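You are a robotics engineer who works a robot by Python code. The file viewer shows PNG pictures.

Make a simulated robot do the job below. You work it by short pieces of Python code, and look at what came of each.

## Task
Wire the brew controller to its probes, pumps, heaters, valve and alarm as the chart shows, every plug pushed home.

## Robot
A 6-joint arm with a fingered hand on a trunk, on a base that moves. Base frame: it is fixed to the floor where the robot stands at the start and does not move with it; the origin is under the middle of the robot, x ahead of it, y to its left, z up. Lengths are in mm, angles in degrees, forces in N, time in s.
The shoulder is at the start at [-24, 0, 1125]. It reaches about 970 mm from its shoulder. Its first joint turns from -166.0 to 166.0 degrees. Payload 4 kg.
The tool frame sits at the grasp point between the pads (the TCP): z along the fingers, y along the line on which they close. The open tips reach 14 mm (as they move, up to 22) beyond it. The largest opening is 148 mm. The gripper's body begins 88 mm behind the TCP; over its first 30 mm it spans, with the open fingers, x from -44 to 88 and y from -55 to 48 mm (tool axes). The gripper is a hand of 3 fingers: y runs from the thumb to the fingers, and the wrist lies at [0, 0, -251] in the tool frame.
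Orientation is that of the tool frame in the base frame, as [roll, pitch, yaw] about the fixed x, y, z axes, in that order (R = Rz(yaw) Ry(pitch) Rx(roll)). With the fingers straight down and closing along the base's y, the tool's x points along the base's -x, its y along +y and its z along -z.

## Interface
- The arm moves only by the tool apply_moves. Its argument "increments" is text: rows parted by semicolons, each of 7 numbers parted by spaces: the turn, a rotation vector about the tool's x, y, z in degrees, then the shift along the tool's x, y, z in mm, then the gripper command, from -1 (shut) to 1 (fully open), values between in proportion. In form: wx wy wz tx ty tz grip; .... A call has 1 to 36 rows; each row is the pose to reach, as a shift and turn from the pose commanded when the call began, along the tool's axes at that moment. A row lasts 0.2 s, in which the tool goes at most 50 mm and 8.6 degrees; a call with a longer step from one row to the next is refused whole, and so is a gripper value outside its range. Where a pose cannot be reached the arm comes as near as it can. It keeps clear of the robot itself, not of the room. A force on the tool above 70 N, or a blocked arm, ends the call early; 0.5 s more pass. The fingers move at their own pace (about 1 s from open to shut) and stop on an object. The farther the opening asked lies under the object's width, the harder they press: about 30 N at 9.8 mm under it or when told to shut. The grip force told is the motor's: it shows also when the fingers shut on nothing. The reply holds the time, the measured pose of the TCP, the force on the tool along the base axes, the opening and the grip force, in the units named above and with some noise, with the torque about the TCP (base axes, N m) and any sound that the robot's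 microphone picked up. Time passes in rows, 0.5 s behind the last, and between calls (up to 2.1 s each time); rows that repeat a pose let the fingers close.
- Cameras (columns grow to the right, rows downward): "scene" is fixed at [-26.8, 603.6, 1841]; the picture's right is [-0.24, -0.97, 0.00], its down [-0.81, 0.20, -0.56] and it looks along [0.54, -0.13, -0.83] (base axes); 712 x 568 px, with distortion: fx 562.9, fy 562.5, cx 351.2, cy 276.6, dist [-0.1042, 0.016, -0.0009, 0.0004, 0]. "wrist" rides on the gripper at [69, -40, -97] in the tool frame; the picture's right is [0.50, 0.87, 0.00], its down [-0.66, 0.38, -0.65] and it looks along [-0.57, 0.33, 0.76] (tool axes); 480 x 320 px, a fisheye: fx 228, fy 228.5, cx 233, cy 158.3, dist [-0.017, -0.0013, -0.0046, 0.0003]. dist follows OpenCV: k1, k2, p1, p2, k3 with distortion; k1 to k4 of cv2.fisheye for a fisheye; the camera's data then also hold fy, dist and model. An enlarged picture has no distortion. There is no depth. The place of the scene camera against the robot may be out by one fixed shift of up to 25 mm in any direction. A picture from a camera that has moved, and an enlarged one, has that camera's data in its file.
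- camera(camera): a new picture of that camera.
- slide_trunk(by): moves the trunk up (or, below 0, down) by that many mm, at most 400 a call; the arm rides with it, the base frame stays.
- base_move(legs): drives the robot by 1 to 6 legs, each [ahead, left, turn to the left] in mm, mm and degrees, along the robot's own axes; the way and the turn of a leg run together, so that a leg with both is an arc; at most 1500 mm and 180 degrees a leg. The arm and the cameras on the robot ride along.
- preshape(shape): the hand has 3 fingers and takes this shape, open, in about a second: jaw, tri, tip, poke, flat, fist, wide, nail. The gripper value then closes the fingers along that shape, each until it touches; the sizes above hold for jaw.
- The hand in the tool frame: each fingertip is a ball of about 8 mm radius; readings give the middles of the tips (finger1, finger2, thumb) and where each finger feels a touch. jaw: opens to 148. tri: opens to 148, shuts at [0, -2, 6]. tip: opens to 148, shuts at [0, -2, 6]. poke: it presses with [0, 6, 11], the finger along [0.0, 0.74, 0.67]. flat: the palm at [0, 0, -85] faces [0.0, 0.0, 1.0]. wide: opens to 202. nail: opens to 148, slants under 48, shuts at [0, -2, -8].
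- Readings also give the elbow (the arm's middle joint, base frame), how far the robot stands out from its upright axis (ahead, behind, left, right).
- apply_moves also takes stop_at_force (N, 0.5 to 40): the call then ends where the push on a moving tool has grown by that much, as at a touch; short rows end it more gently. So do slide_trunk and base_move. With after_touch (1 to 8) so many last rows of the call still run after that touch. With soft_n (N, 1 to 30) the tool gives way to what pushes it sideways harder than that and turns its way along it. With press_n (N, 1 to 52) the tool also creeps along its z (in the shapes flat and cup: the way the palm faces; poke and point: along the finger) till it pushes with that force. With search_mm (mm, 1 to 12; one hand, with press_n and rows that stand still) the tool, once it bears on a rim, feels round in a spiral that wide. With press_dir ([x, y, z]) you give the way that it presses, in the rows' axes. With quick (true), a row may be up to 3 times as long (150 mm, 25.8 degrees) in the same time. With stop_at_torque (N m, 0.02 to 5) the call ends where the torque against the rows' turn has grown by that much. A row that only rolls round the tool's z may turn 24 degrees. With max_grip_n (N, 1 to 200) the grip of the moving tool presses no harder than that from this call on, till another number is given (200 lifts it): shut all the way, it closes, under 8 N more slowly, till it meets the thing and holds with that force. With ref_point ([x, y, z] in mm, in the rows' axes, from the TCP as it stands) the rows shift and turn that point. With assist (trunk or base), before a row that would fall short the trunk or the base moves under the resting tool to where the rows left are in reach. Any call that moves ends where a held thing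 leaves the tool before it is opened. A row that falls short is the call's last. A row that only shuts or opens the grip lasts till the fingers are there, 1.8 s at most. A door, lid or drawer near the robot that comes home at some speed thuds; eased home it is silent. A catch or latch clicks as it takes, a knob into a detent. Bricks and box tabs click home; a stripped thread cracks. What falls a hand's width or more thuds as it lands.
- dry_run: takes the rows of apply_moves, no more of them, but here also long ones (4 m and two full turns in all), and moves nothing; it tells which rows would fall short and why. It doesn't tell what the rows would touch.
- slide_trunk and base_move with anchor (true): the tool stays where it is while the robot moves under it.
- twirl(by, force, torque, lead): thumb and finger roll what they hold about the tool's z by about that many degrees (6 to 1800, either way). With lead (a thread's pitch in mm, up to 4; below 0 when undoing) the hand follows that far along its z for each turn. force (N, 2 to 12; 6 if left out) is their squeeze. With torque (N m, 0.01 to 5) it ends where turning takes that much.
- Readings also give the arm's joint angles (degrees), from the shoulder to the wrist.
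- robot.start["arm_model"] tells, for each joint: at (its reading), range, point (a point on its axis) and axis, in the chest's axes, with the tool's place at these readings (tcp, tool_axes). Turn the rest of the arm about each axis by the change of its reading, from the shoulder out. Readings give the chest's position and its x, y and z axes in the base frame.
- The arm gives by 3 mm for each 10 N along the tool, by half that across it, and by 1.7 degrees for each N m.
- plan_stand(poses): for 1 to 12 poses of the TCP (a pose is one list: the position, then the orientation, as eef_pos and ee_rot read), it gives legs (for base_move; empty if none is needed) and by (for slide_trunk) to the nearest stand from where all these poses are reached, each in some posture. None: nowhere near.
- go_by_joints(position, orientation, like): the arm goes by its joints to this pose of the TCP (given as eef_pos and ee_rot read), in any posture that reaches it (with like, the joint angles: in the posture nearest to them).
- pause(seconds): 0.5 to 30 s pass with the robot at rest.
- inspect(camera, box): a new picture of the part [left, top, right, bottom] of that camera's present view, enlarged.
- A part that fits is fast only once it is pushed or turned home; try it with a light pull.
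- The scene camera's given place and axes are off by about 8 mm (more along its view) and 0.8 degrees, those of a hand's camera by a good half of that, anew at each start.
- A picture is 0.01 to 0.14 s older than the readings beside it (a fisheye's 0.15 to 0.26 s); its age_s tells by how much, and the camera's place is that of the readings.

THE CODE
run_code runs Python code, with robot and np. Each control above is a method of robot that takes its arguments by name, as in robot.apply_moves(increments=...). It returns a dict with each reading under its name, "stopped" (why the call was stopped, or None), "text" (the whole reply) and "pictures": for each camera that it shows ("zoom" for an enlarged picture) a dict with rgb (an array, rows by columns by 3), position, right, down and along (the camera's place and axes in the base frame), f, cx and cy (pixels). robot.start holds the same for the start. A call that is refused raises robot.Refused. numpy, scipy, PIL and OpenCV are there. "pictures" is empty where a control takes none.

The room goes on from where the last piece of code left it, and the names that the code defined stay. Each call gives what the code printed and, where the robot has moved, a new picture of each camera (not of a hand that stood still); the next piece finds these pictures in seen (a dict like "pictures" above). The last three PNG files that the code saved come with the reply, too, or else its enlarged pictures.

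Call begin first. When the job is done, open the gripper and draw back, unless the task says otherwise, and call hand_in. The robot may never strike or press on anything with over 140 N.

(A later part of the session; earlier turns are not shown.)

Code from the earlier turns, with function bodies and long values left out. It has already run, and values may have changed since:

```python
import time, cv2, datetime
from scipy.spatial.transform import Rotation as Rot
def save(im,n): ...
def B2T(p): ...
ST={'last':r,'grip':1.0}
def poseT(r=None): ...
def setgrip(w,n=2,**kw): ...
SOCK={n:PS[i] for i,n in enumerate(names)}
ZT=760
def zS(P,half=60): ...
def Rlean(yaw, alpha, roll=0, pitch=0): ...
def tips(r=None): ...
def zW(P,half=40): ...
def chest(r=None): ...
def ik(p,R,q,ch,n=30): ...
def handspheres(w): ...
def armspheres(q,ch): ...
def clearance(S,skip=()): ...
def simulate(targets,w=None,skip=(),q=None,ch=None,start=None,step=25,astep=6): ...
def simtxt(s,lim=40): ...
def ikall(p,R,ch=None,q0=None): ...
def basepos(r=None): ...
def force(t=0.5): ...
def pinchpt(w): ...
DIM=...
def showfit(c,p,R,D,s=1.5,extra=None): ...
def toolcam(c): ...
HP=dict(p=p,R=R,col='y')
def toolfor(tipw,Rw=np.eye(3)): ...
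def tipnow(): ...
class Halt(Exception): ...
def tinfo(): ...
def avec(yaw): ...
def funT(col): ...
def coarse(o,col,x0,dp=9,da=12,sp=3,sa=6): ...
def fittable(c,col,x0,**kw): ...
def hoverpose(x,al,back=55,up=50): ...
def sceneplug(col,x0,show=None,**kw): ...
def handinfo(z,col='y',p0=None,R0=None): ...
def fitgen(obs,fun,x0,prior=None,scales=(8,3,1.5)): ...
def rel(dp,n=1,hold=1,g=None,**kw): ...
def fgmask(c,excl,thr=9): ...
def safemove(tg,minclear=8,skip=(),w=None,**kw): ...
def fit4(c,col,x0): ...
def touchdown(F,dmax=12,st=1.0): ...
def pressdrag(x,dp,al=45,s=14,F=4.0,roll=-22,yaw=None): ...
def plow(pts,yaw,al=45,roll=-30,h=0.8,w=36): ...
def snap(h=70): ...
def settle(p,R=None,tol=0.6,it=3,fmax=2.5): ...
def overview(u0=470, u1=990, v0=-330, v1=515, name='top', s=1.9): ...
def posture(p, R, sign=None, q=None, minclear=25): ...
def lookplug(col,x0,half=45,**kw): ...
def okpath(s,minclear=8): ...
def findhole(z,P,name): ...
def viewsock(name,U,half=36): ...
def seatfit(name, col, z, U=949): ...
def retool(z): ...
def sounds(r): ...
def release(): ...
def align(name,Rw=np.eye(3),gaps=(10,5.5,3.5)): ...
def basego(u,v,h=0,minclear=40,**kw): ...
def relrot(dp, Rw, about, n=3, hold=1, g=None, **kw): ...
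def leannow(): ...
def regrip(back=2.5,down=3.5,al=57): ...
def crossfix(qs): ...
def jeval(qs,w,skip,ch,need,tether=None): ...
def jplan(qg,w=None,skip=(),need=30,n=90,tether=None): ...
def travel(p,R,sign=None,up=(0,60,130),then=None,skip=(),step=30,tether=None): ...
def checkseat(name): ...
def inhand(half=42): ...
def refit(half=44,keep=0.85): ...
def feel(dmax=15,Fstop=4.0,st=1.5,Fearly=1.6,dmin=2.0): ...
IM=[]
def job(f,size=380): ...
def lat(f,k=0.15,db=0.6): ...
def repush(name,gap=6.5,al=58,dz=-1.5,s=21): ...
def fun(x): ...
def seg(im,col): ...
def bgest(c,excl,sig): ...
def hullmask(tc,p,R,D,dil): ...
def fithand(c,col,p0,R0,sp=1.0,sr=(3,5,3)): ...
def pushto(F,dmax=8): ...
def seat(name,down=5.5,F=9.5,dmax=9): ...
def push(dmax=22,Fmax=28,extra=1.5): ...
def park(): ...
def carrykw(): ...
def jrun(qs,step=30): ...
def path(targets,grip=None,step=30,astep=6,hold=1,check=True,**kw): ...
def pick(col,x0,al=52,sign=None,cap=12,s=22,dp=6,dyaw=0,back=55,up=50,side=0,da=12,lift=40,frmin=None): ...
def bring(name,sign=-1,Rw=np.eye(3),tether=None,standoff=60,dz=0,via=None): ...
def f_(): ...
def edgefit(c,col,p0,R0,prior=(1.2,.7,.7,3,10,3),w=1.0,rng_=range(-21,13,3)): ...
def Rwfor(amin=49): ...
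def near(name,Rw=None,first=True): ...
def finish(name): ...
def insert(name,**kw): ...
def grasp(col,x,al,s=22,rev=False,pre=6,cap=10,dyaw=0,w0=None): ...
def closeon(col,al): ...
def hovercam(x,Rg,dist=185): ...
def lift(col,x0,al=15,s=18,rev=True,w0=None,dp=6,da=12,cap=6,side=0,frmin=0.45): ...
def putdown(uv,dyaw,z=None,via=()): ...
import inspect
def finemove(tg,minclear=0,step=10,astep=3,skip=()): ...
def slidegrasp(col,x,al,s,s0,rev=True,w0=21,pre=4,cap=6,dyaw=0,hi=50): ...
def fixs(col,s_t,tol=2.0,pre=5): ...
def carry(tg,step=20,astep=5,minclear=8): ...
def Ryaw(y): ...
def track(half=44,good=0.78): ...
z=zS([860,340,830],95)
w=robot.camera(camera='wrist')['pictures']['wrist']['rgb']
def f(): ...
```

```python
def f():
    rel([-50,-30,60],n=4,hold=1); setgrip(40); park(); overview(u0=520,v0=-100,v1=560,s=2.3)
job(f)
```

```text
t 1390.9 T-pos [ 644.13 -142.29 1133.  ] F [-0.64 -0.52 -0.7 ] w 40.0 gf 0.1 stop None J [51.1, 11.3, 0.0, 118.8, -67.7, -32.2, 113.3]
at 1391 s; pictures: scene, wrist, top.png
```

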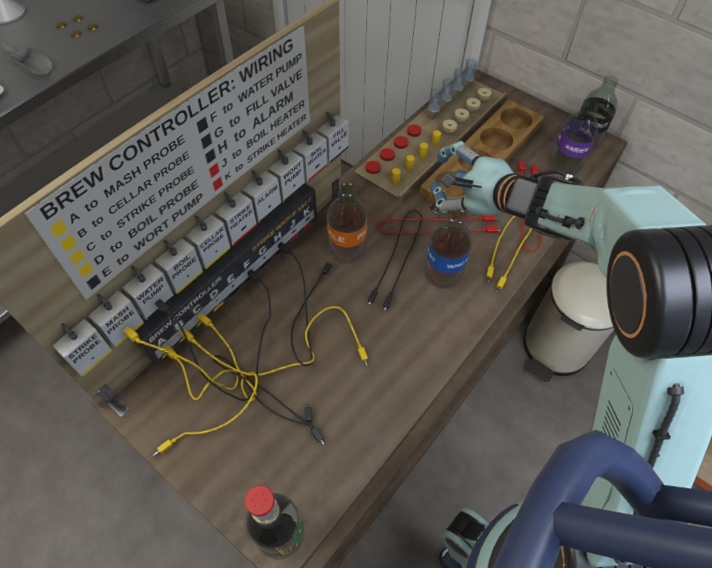

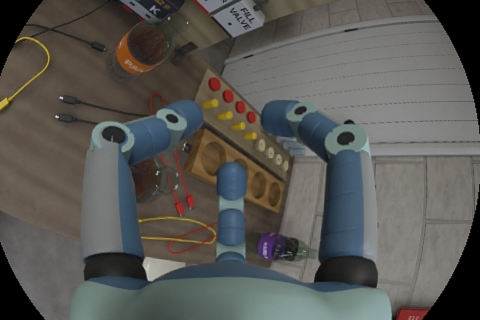

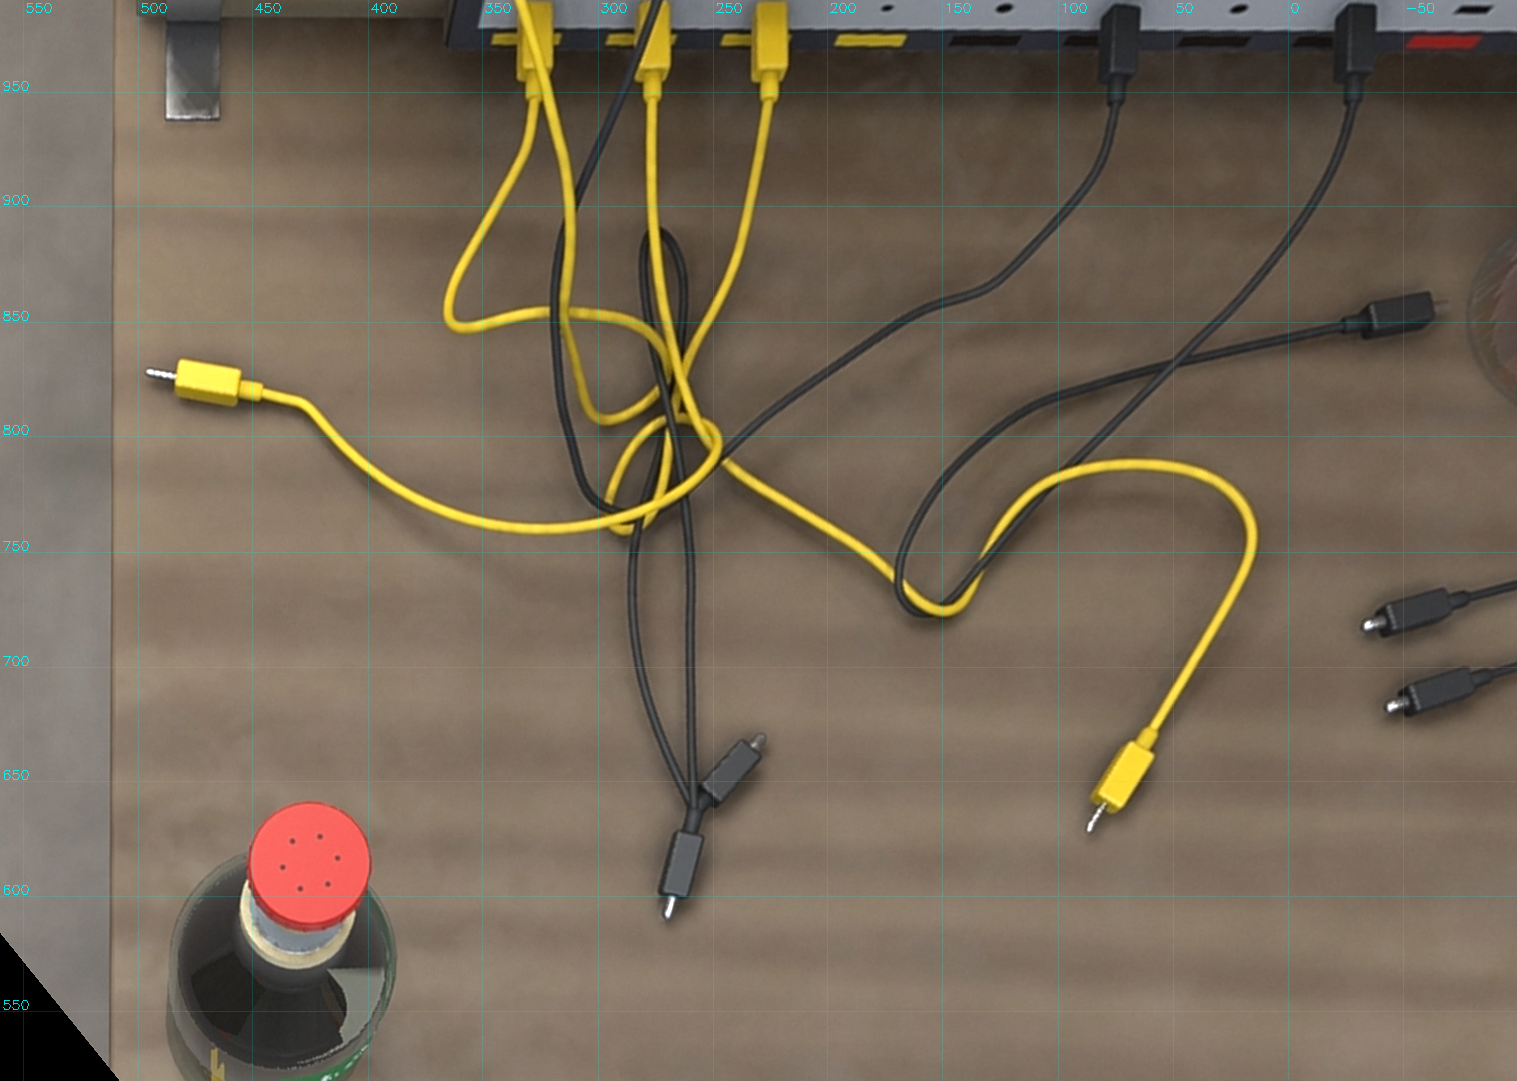

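```python
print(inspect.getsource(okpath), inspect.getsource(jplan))
LEADS={'mash':[(909,381,966),(885,365,920),(855,330,850),(825,318,790)],'water':[(909,307,966),(885,312,920),(850,325,850),(810,322,790)]}
def leadpts(L):
    L=np.array(L,float); return np.vstack([np.linspace(a,b,7) for a,b in zip(L[:-1],L[1:])])
_clear0=globals().get('_clear0',clearance)
def clearance(S,skip=()):
    out=_clear0(S,skip)
    if 'leads' not in skip and not ST.get('noleads'):
        for n,L in LEADS.items():
            P=leadpts(L); out['L'+n]=(np.linalg.norm(S[:,None,:3]-P[None],axis=2)-S[:,3:4]).min()
    return out
def posecheck(p,R,w=25,sign=None):
    out=[]
    for q in ikall(p,R):
        H=handspheres(w); S=np.vstack([np.c_[H[:,:3]@R.T+p,H[:,3]],armspheres(q,chest())])
        out.append((q.round(0).tolist(),{k:round(float(v)) for k,v in clearance(S).items() if v<45}))
    return out
for x in ([825,483,81],[825,483,60],[860,450,15],[860,450,30],[830,450,15],[830,450,35]):
    ph,pg,Rg=hoverpose(np.array(x,float),52,40,50); print(x,posecheck(pg,Rg)[:1],posecheck(ph,Rg,70)[:1])
```

```text
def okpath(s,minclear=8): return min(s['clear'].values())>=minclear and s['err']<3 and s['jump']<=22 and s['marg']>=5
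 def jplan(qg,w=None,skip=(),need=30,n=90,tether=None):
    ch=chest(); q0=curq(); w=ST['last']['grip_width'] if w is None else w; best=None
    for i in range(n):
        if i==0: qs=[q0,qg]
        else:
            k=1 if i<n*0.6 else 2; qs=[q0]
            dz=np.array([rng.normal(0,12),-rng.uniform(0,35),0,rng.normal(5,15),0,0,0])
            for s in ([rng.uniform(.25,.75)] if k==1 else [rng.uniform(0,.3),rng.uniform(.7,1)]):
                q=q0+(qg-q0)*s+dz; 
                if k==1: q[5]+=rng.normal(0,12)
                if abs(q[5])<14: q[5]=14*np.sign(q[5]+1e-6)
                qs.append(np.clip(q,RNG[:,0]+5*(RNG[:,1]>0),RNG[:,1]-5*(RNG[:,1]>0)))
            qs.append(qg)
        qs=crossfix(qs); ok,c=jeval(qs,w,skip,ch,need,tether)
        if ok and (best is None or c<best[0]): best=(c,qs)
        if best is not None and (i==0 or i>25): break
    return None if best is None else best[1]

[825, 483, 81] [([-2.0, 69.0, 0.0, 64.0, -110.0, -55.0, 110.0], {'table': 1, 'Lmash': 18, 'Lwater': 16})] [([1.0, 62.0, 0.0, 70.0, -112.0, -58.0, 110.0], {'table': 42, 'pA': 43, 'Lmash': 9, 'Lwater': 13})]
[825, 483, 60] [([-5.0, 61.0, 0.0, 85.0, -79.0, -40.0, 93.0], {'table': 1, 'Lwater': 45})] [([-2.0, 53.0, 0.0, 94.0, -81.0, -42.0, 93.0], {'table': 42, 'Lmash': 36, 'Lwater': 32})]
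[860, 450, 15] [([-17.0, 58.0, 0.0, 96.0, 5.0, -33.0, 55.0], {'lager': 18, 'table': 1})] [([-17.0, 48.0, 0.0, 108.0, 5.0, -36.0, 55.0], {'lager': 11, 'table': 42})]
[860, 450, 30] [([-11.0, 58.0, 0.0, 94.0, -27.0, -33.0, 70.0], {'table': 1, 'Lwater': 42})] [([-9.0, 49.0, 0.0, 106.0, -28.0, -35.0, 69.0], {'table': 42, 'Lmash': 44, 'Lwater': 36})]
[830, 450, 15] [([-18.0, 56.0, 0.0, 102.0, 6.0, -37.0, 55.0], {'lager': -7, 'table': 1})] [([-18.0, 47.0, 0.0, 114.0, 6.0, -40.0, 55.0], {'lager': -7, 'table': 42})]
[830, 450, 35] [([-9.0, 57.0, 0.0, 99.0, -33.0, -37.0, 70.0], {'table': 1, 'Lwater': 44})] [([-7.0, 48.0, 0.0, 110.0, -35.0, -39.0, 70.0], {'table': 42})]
at 1391 s; pictures: none, as the robot has not moved
```

```python
def front(p,R,uf=690,zf=None,sign=None,then=None):
    # sideways moves only in front of the hanging leads
    p=np.array(p,float); p0,R0=poseT()
    if p0[0]>uf+15: safemove([(np.r_[uf,p0[1],max(p0[2],880)],R0)],step=25,minclear=0)
    pf=np.r_[min(p[0],uf),p[1],zf or max(p[2],900)]
    travel(pf,R,sign=sign,then=[(p,R)]+(then or [])); safemove([(p,R)],step=25)
def pick(col,x0,al=52,sign=None,cap=9,s=21,dp=6,dyaw=0,back=55,up=50,side=0,da=12,lift=40,frmin=None,wl=70,uf=690,zf=None,direct=False):
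    ph,pg,Rg=hoverpose(np.array(x0,float)+[0,0,dyaw],al,back,up); setgrip(wl)
    if direct: travel(ph,Rg,sign=sign,then=[(pg,Rg)])
    else: front(ph,Rg,uf=uf,zf=zf,sign=sign,then=[(pg,Rg)])
    x,fr,im=lookplug(col,x0,dp=dp,da=da); IM.append(im); ST['x']=x
    if fr<(frmin or (0.5 if col=='k' else 0.7)): raise Halt('poor fit')
    a=avec(x[2]); grasp(col,x+np.r_[side*np.array([-a[1],a[0]]),0],al,s=s,cap=6,dyaw=dyaw)
    rel([0,0,10],n=3,hold=0); rel([0,0,lift-10],n=4,hold=3,max_grip_n=cap)
    Rl=Rlean(dyaw*0.5,al); HP.update(col=col,R=Rl.T,p=pinchpt(12+(DIM[col]['W']-13)/0.866)+Rl.T@np.array([s-1,-1.5,-3.5]),fr=0); HP['p0'],HP['R0']=HP['p'],HP['R']
    IM.append(refit()); tinfo()
    if HP['fr']<0.5 or ST['last']['grip_width']<8: raise Halt('poor hand fit')
xy1=sceneplug('y',[825,483,81],dp=8,da=15)
def f():
    pick('y',xy1,dyaw=-9,back=40,wl=56,uf=720)
    pp,Rt=toolfor(SOCK['STRIKE PROBE']-[60,0,0]); p,R=poseT()
    safemove([(np.array([820,470,890.]),Ryaw(35)),(pp,Rt)],step=22,astep=7); print(force()); tinfo(); near('STRIKE PROBE'); tinfo()
job(f,480)
```

```text
scene fit [825.84 483.49  79.86] 1.22 0.94 127
wrist fit [828.76 484.9   79.32] 0.73 0.89 120
   z 780.7 F [-0.32  1.2   9.28] tipz [793.2 769.3 770. ] r [20.9 19.7 20.2] w 24.3 gf 0.1 [(1, [2.7, -1.6, -9.4], np.float64(759.9)), (2, [3.7, 4.7, -10.5], np.float64(759.5))]
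note: stopped in row 2: the held thing left the tool; the commanded pose is now the measured one
   z 777.4 F [-1.56  0.16  3.9 ] tipz [781.2 770.2 769.1] r [ 6.5 13.6 12.8] w 15.3 gf 5.8 [(1, [-5.7, 0.4, -0.5], np.float64(769.8)), (2, [4.6, 1.4, -3.2], np.float64(765.9))]
hand fit [-2.9 -0.8 -2.3 -0.7 -5.7 11.9] 8.37 0.22 95 fingers [[-7.3, -0.1, 19.4], [-20.5, -9.8, 6.3], [-13.3, 13.6, 6.9]] tip px [-33. -16.] taken
   z 816.1 F [ 0.06 -0.25 -0.52] tipz [821.6 807.4 808.3] r [ 9.3 14.1 13.9] w 15.1 gf 4.1 [(1, [-5.4, 2.5, 0.5], np.float64(807.9)), (2, [6.7, -2.3, -0.8], np.float64(807.6))]
HALT poor hand fit
t 1419.9 T-pos [823.24 465.98 816.1 ] F [ 0.06 -0.25 -0.52] w 15.1 gf 4.1 stop None J [-3.4, 60.4, 0.0, 77.0, -98.0, -46.9, 106.5]
at 1420 s; pictures: scene, wrist, a.png
```

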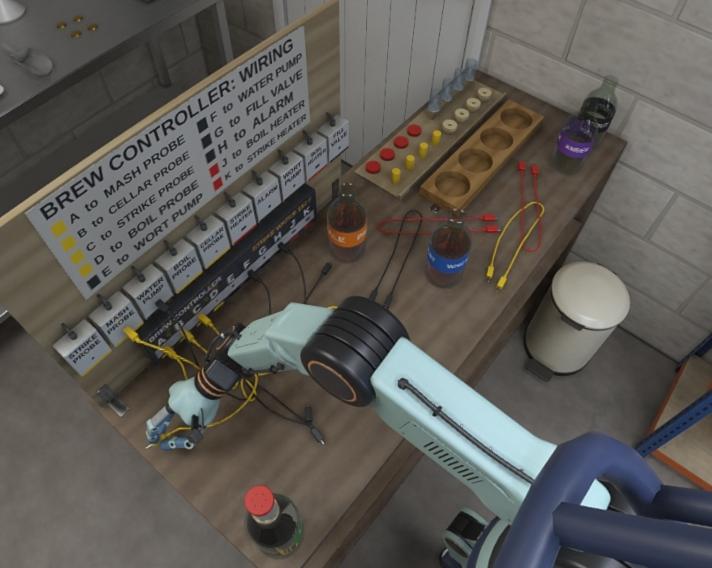

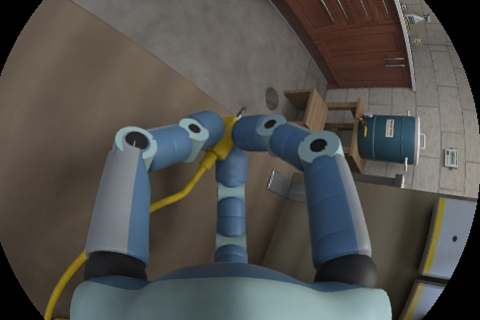

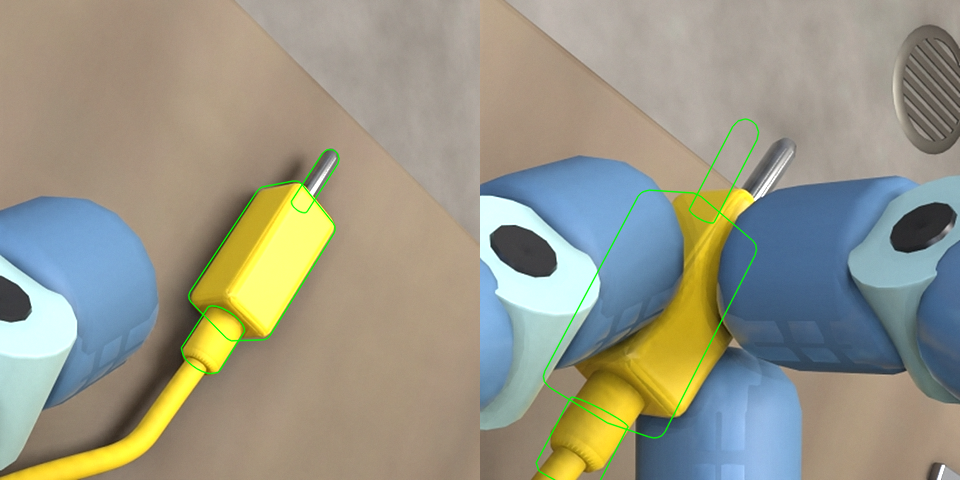

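```python
def multifit(z,col,p_,R_,rolls=(0,),pitches=(-12,0),yaws=(0,),show=4):
    res=[]; ctr=np.array([-21.,0,2.0]); t=np.array(ST['last']['fingertips'])
    for ro in rolls:
        for pt in pitches:
            for yw in yaws:
                R0=R_@Rot.from_euler('ZYX',[yw,pt,ro],degrees=True).as_matrix(); p0=p_+R_@ctr-R0@ctr
                p,R,x,s0,s1=edgefit(z,col,p0,R0,prior=(2.5,1.5,1.5,8,10,5),rng_=range(-6,7,3)); res.append((s1,p,R,(ro,pt,yw),x))
    res.sort(key=lambda r:-r[0])
    for s1,p,R,k,x in res[:show]: print(k,x.round(1),round(s1,3),'lean %.0f'%np.degrees(np.arcsin(R[2,0])),((t-p)@R).round(1).tolist())
    return res
z=inhand(44); res=multifit(z,'y',HP['p0'],HP['R0'],rolls=(-15,0,15,30),pitches=(-10,0),yaws=(0,7))
save(np.hstack([showfit(toolcam(z),r[1],r[2],DIM['y'],s=1) for r in res[:4]]),'a')
```

```text
(0, -10, 0) [-0.1 -1.4 -0.9 -0.6  7.3  1.3] 0.85 lean 49 [[-11.4, 2.7, 18.7], [-22.0, -9.1, 4.9], [-19.2, 15.2, 5.9]]
(-15, 0, 0) [ 0.  -0.5 -0.5  0.6 -1.5  0. ] 0.826 lean 50 [[-12.0, -1.9, 18.4], [-22.1, -10.2, 2.0], [-19.7, 13.2, 8.8]]
(0, 0, 0) [-0.7 -0.3  0.5 -3.2 -1.2  0.3] 0.82 lean 51 [[-11.4, 1.2, 17.6], [-21.4, -10.2, 3.0], [-19.0, 14.1, 5.1]]
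(15, 0, 0) [ 0.1 -1.1  0.4 -0.   0.9 -1.3] 0.75 lean 53 [[-12.9, 7.1, 17.0], [-21.9, -8.6, 6.4], [-20.2, 15.2, 0.8]]
at 1420 s; pictures: a.png
```

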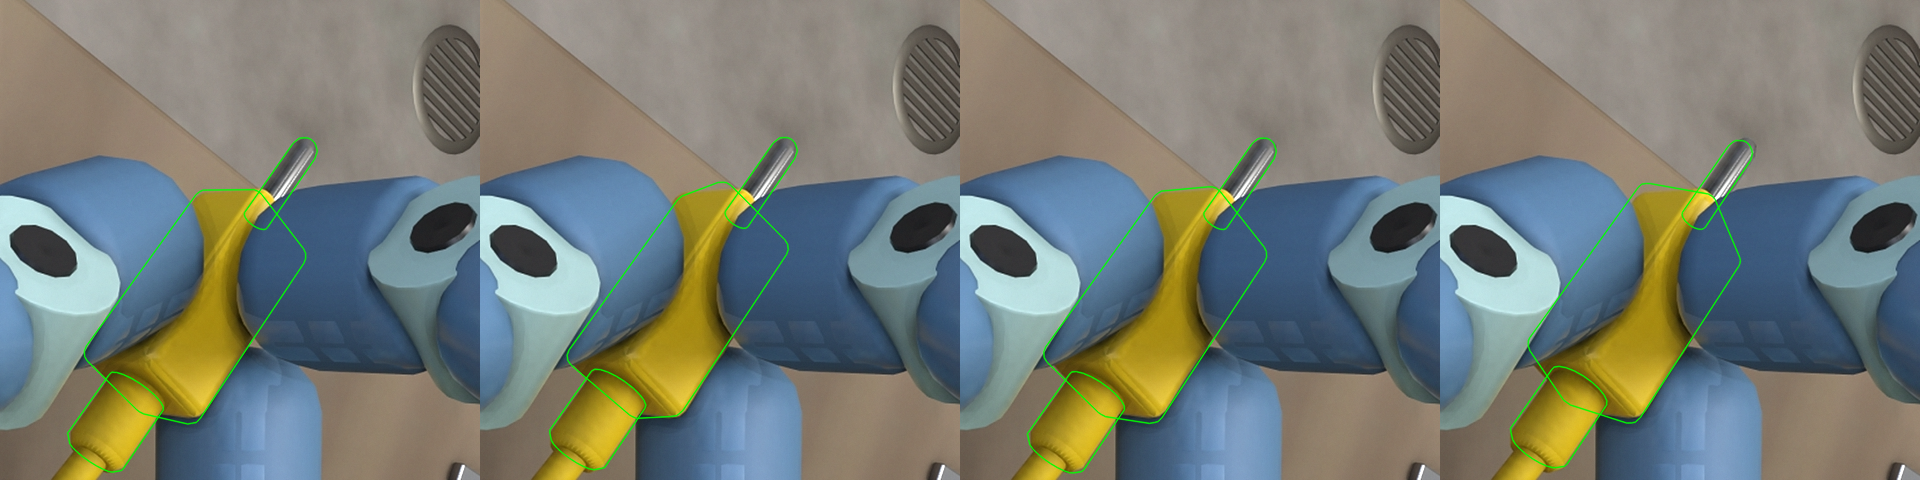

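```python
HP.update(p=res[2][1],R=res[2][2],fr=0.8)
def f():
    setgrip(0,2,max_grip_n=11); tinfo()
    pp,Rt=toolfor(SOCK['STRIKE PROBE']-[45,0,0])
    safemove([(np.array([820,470,890.]),Ryaw(35)),(pp,Rt)],step=22,astep=7); print(force()); tinfo(); near('STRIKE PROBE'); tinfo()
job(f,600)
```

```text
z 816.1 F [ 0.16 -0.09  0.03] tipz [821.4 807.4 808.3] r [ 8.1 14.1 13.9] w 15.1 gf 4.6 [(1, [-5.9, 1.9, 0.3], np.float64(807.7)), (2, [6.4, -1.7, -0.6], np.float64(807.7))]
[-0.37 -0.17 -0.86]
   z 978.4 F [-0.37 -0.17 -0.86] tipz [982.4 970.4 970.9] r [ 6.2 12.  12.2] w 12.6 gf 7.6 [(0, [3.5, -2.2, -9.9], np.float64(972.5)), (1, [-1.1, 4.3, -0.9], np.float64(969.5)), (2, [0.1, -5.1, -0.6], np.float64(970.3))]
track [ 0.4 -0.5  0.5 -1.4 -6.   0.9] 0.51 0.78 taken lean 45
lean in hand 45, nose up 4
J [-21.8  42.2   0.   82.6  93.2 -19.5 -13.7]
hole [949.   455.39 968.5 ] size [4.75 4.5 ] tip [939.16 453.4  965.07] tip-hole [-9.84 -1.98 -3.43]
hole [949.   454.97 968.52] size [4.62 4.38] tip [943.37 454.48 968.37] tip-hole [-5.63 -0.5  -0.15]
hole [949.   455.57 967.47] size [4.62 4.38] tip [944.89 454.83 967.07] tip-hole [-4.11 -0.74 -0.4 ]
   z 976.2 F [-0.2  -0.23  0.15] tipz [980.9 967.3 969. ] r [ 7.4 14.  12.2] w 13.6 gf 4.9 [(1, [0.7, 5.9, 0.6], np.float64(967.9)), (2, [-0.5, -5.3, -1.8], np.float64(967.2))]
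t 1430.4 T-pos [911.06 456.32 976.2 ] F [-0.2  -0.23  0.15] w 13.6 gf 4.9 stop None J [-21.8, 42.6, 0.0, 81.0, 96.5, -19.5, -17.2]
at 1430 s; pictures: scene, wrist, a.png
```

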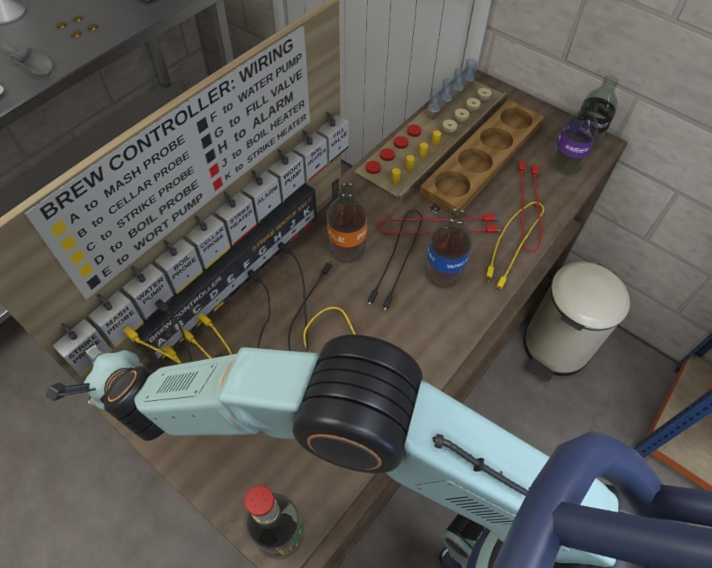

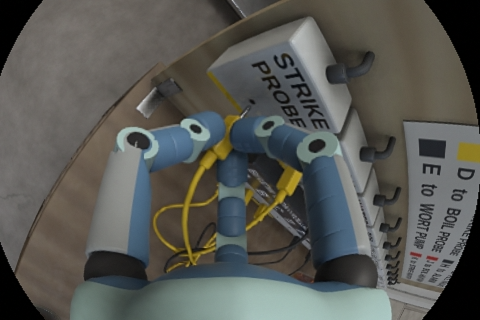

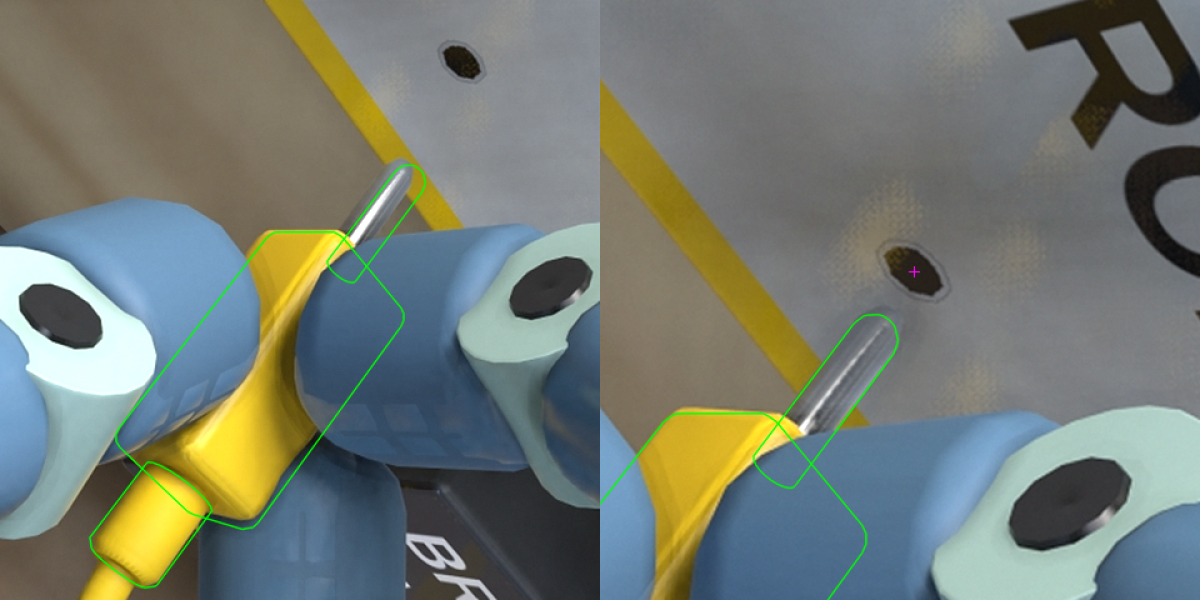

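```python
def creep(n=5,st=1.5,Fs=2.0,d0=(0,0,0),half=14):
    f0=force()
    for k in range(n):
        r=rel(np.array([st,0,0.])+(np.array(d0,float) if k==0 else 0),hold=3); f=B2T(r['mean force'])-f0; print('  ',tipnow().round(1),f.round(1))
        IM.append(np.clip(zW(tipnow(),half)['rgb']*1.6,0,255).astype(np.uint8))
        if f[0]<-Fs: break
job(lambda: creep(5,d0=(0,0.2,0)),390)
```

```text
[945.3 454.7 967.6] [-0.2  0.1  0.1]
   [947.9 455.2 967.7] [0.1 0.1 0. ]
   [948.7 453.3 966.6] [-0.1  0.2 -0.1]
   [951.5 454.6 968.3] [-0.2  0.1  0. ]
   [951.9 454.3 968.6] [-1.9  0.2  0.2]
t 1437.3 T-pos [918.06 455.78 977.7 ] F [-1.99 -0.24 -0.1 ] w 13.6 gf 7.8 stop None J [-21.5, 43.6, 0.0, 79.0, 99.3, -19.4, -20.4]
at 1438 s; pictures: scene, wrist, a.png
```

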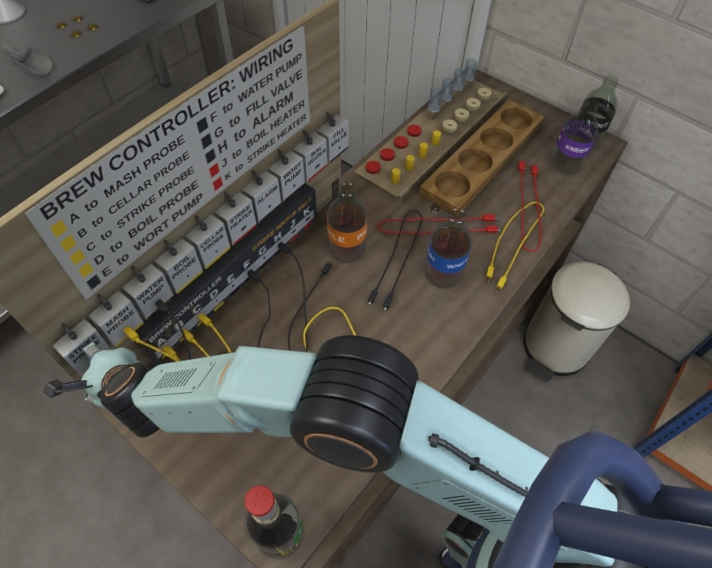

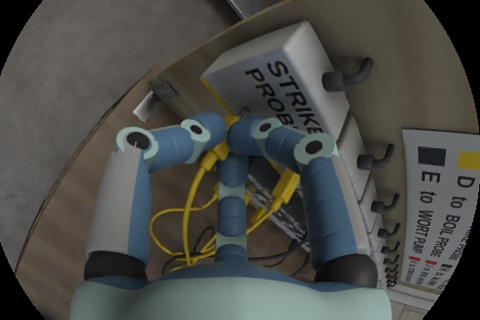

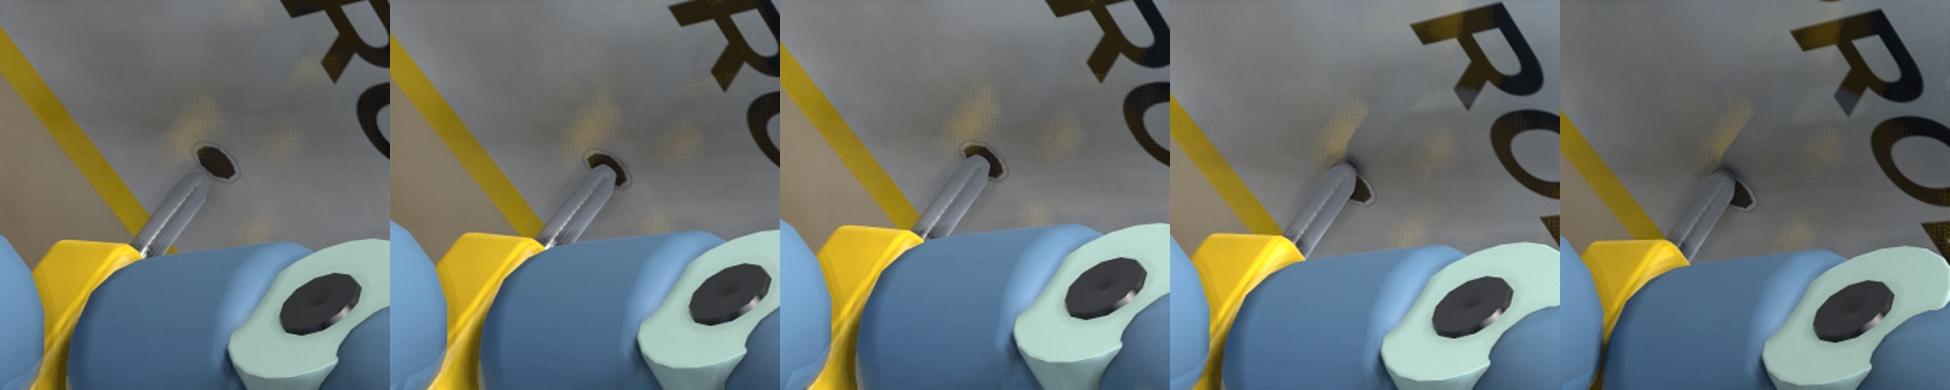

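```python
def f():
    rel([-1.5,0,0],hold=1); rel([0,-1.4,-0.4],hold=2); creep(4)
job(f,480)
```

```text
[951.1 453.3 967.7] [-1.3  0.4 -0.2]
   [952.1 452.5 967.1] [-1.6  0.2 -0.1]
   [954.8 453.6 967.2] [-1.4 -0.1 -0.9]
   [956.1 453.3 968.3] [-1.8  0.3 -0.3]
t 1445.6 T-pos [922.28 454.71 977.5 ] F [-1.64 -0.32 -0.38] w 14.7 gf 5.0 stop None J [-21.2, 44.1, 0.0, 78.1, 100.5, -19.3, -21.7]
at 1446 s; pictures: scene, wrist, a.png
```

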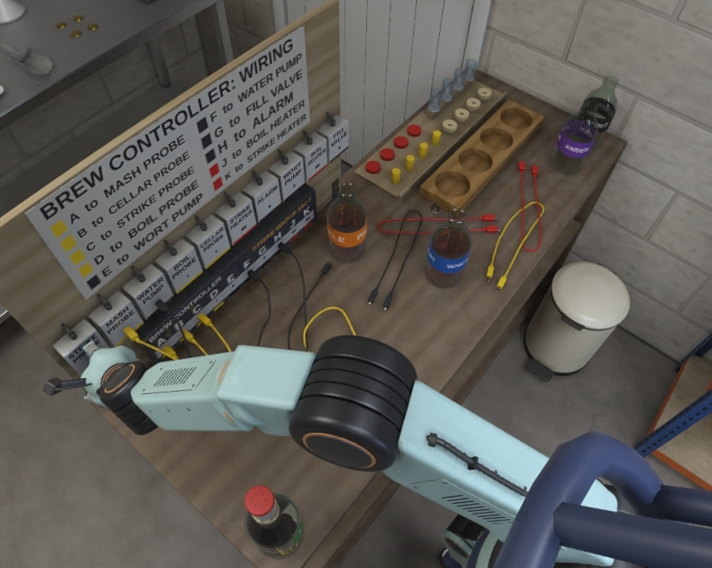

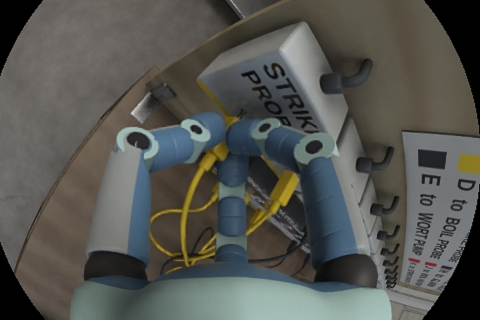

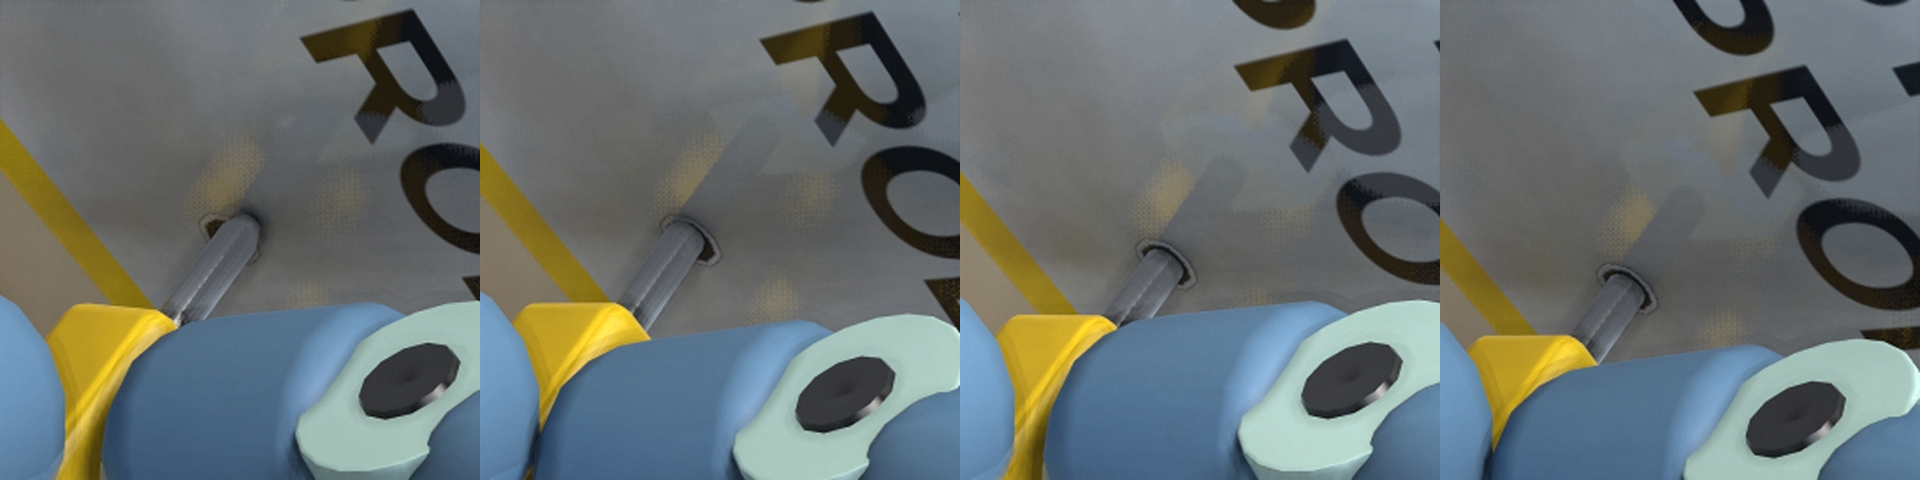

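```python
job(lambda: seat('STRIKE PROBE'),480)
```

```text
pushto 1.5: -3.4 -0.5 -0.3  | 3.0: -3.0 -0.7 0.8  | 4.5: -3.5 -0.4 1.3  | 6.0: -5.2 -0.4 0.8  | 7.5: -6.7 -0.3 0.6  | 9.0: -8.2 -0.8 0.2 
   z 973.2 F [ 0.73 -0.59  1.9 ] tipz [980.2 965.5 967.1] r [ 9.5 12.5 11.4] w 16.1 gf 29.8 [(0, [7.0, 1.6, -7.7], np.float64(972.5)), (1, [0.2, 5.4, 0.3], np.float64(965.8)), (2, [0.0, -4.4, -0.1], np.float64(967.0))]
   push 3: -4.6 -0.8 5.1  | 6: -9.8 -1.7 4.5  | 9: -14.9 -1.3 3.9  | 11: -12.5 -0.4 3.9 snap | 12.5: -12.3 0.8 4.6 
t 1469.9 T-pos [ 875.68  452.54 1014.6 ] F [-0.11 -0.17 -0.2 ] w 25.2 gf 0.2 stop None J [-23.8, 35.2, 0.0, 94.7, 63.7, -25.8, 16.6]
at 1470 s; pictures: scene, wrist, a.png
```

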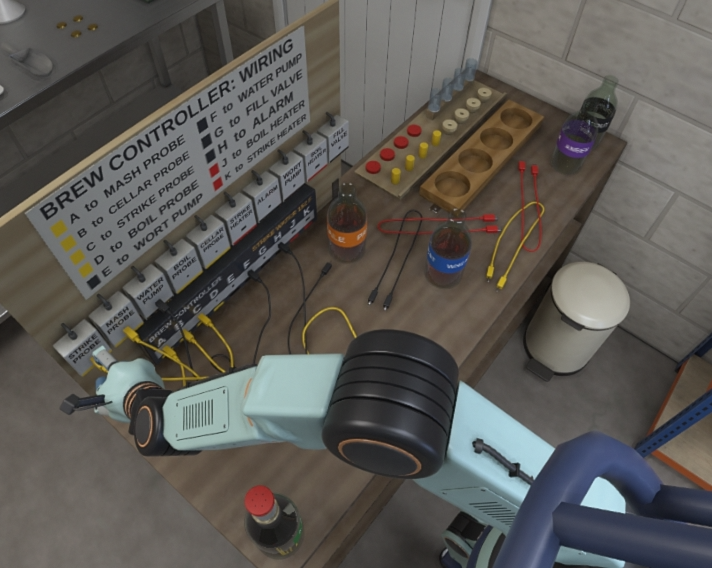

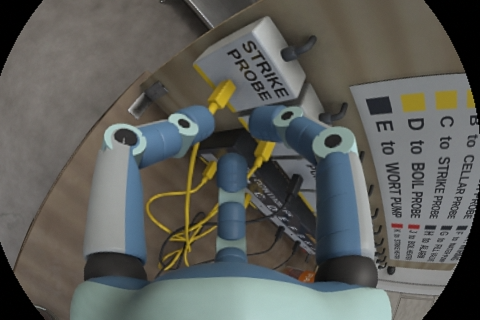

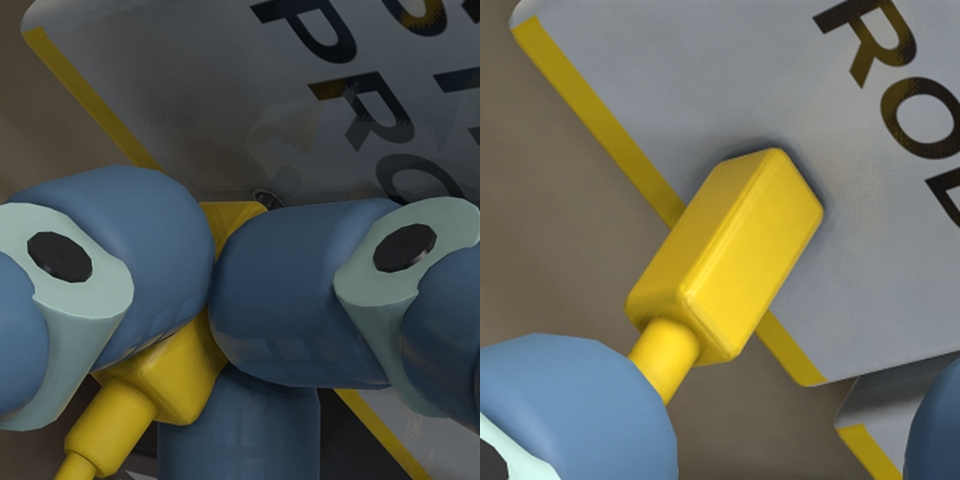

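```python
LEADS['strike']=[(909,455,966),(885,445,920),(860,410,850),(830,360,795)]
_park0=globals().get('_park0',park)
def park():
    p,R=poseT()
    if p[0]>720:
        safemove([(np.r_[min(p[0],830),p[1],p[2]+20],R),(np.r_[730,p[1],max(p[2]+20,1000 if p[2]<960 else 1090)],R)],step=28,minclear=-3)
    _park0()
def f():
    park(); overview(u0=520,v0=-100,v1=560,s=2.3)
job(f)
```

```text
t 1476.6 T-pos [ 641.79 -139.76 1130.3 ] F [-0.56 -0.08 -0.6 ] w 25.3 gf 0.0 stop None J [50.9, 10.9, 0.0, 119.7, -66.5, -32.2, 112.0]
at 1477 s; pictures: scene, wrist, top.png
```

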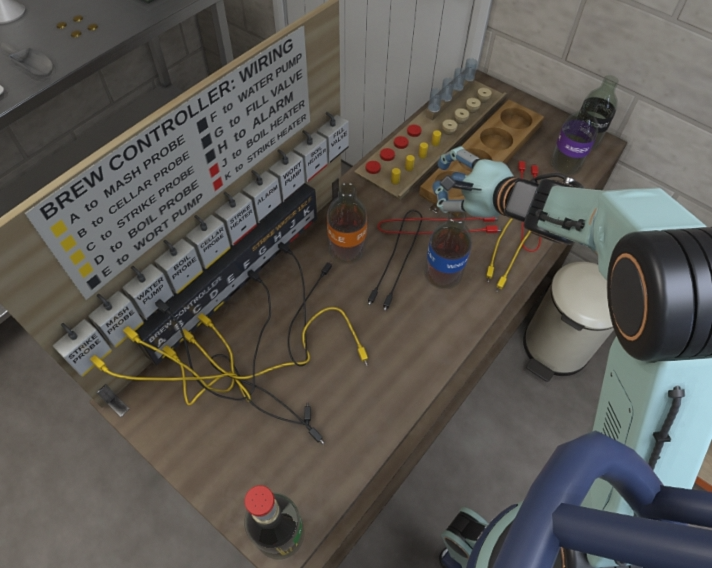

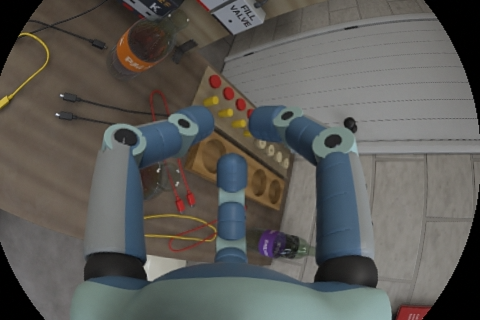

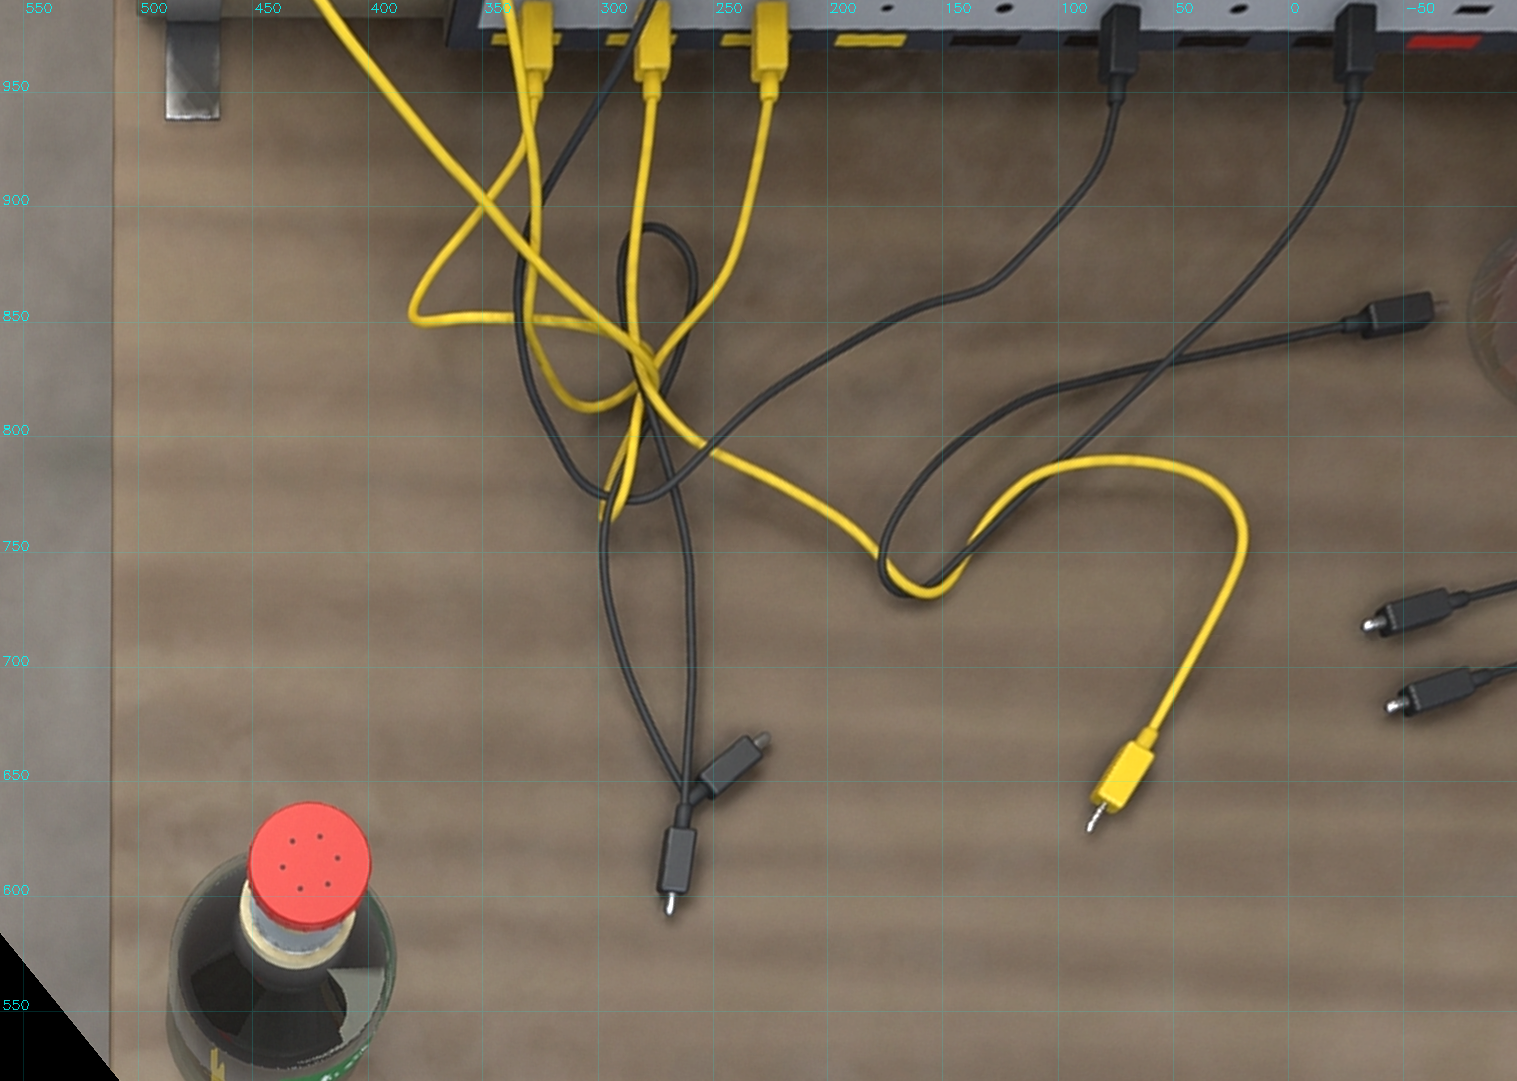

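```python
xa=sceneplug('k',[601,267,175],dp=8,da=15); xb=sceneplug('k',[666,232,-50],dp=8,da=15)
save(np.clip(zS([635,255,ZT],22)['rgb']*1.5,0,255).astype(np.uint8),'a')
for dy in (0,-12):
    ph,pg,Rg=hoverpose(xa+[0,0,dy],48,35,50); print(dy,posecheck(pg,Rg),posecheck(ph,Rg,70))
```

```text
scene fit [601.66 268.14 171.58] 1.46 0.54 120
scene fit [664.95 233.03 -50.22] 0.83 0.79 121
0 [([0.0, 69.0, 0.0, 60.0, 6.0, 91.0, -114.0], {'table': 1})] [([1.0, 69.0, 0.0, 50.0, 6.0, 101.0, -114.0], {'table': 43})]
-12 [([4.0, 68.0, 0.0, 63.0, 13.0, 88.0, -110.0], {'table': 1})] [([5.0, 67.0, 0.0, 55.0, 12.0, 98.0, -108.0], {'table': 43})]
at 1477 s; pictures: a.png
```

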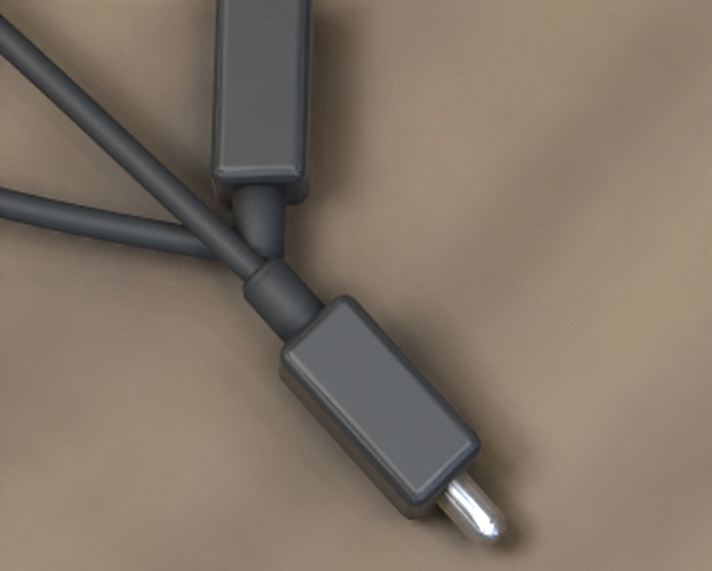

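```python
def chat(u,v):
    b=basepos(); ch=chest(); return (ch[0]+np.array([u-b[0],v-b[1],0]),ch[1])
al=48; ph,pg,Rg=hoverpose(xa+[0,0,-8],al,35,50)
for bv in (-60,0,60,240,330):
    ch=chat(188,bv)
    q,e=ik(pg,Rg,np.array([(bv-240)*0.13,68,0,62,10,88,-110.]),ch)
    q,e=ik(pg,Rg,q,ch)
    for sg in (1,-1):
        y0=164 if sg==1 else -196
        tg=[(pg+[0,0,60],Rg),(np.array([660,230,860.]),Rlean(y0*2/3,al)),(np.array([720,180,870.]),Rlean(y0/3,50)),(np.array([850,146,850.]),Rlean(0,52)),(np.array([930,146,838.]),Rlean(0,57))]
        s=simulate(tg,w=14,q=q,ch=ch,start=(pg,Rg)); print(bv,sg,q.round(0),round(e,1),simtxt(s))
```

```text
-60 1 [-22.  81.   0.  34.  26.  97. -86.] 0.0 q [ -20.   59.    0.   88.  164.   34. -139.] err 213.6 jump 9 marg 0 clear {'table': 23, 'board': 36, 'ctrl': -2, 'mods': 40, 'pF': 2}
-60 -1 [-22.  81.   0.  34.  26.  97. -86.] 0.0 q [ -20.   60.    0.   77. -138.   27. -150.] err 60.4 jump 16 marg 1 clear {'table': 23, 'board': 36, 'ctrl': -2, 'mods': 40, 'pF': 2}
0 1 [-18.  75.   0.  47.  23.  92. -93.] 0.0 q [ -14.   57.    0.   89.  164.   32. -135.] err 172.9 jump 9 marg 0 clear {'table': 23, 'board': 36, 'ctrl': -2, 'mods': 40, 'pF': 2}
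0 -1 [-18.  75.   0.  47.  23.  92. -93.] 0.0 q [ -14.   58.    0.   82. -151.   27. -140.] err 68.1 jump 14 marg 0 clear {'table': 23, 'board': 36, 'ctrl': -2, 'mods': 40, 'pF': 2}
60 1 [-13.  72.   0.  55.  20.  90. -98.] 0.1 q [  -8.   56.    0.   89.  164.   30. -129.] err 129.9 jump 9 marg 0 clear {'table': 23, 'board': 36, 'ctrl': -2, 'mods': 40, 'pF': 2}
60 -1 [-13.  72.   0.  55.  20.  90. -98.] 0.1 q [  -8.   57.    0.   86. -163.   28. -131.] err 0.0 jump 13 marg 0 clear {'table': 23, 'board': 36, 'ctrl': -2, 'mods': 40, 'pF': 2}
240 1 [   3.   69.    0.   61.   10.   90. -111.] 0.0 q [  10.   57.    0.   85.  161.   28. -107.] err 0.0 jump 10 marg 3 clear {'table': 23, 'board': 36, 'ctrl': -2, 'mods': 40, 'pF': 2}
240 -1 [   3.   69.    0.   61.   10.   90. -111.] 0.0 q [  10.   56.    0.   89. -164.   31. -110.] err 138.2 jump 12 marg 0 clear {'table': 23, 'board': 36, 'ctrl': -2, 'mods': 40, 'pF': 2}
330 1 [  11.   71.    0.   57.    5.   93. -117.] 0.0 q [ 18.  59.   0.  79. 142.  27. -93.] err 0.0 jump 10 marg 19 clear {'table': 23, 'board': 36, 'ctrl': -2, 'mods': 40, 'pF': 2}
330 -1 [  11.   71.    0.   57.    5.   93. -117.] 0.0 q [  18.   58.    0.   88. -164.   33. -102.] err 201.2 jump 12 marg 0 clear {'table': 23, 'board': 36, 'ctrl': -2, 'mods': 40, 'pF': 2}
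at 1477 s; pictures: none, as the robot has not moved
```

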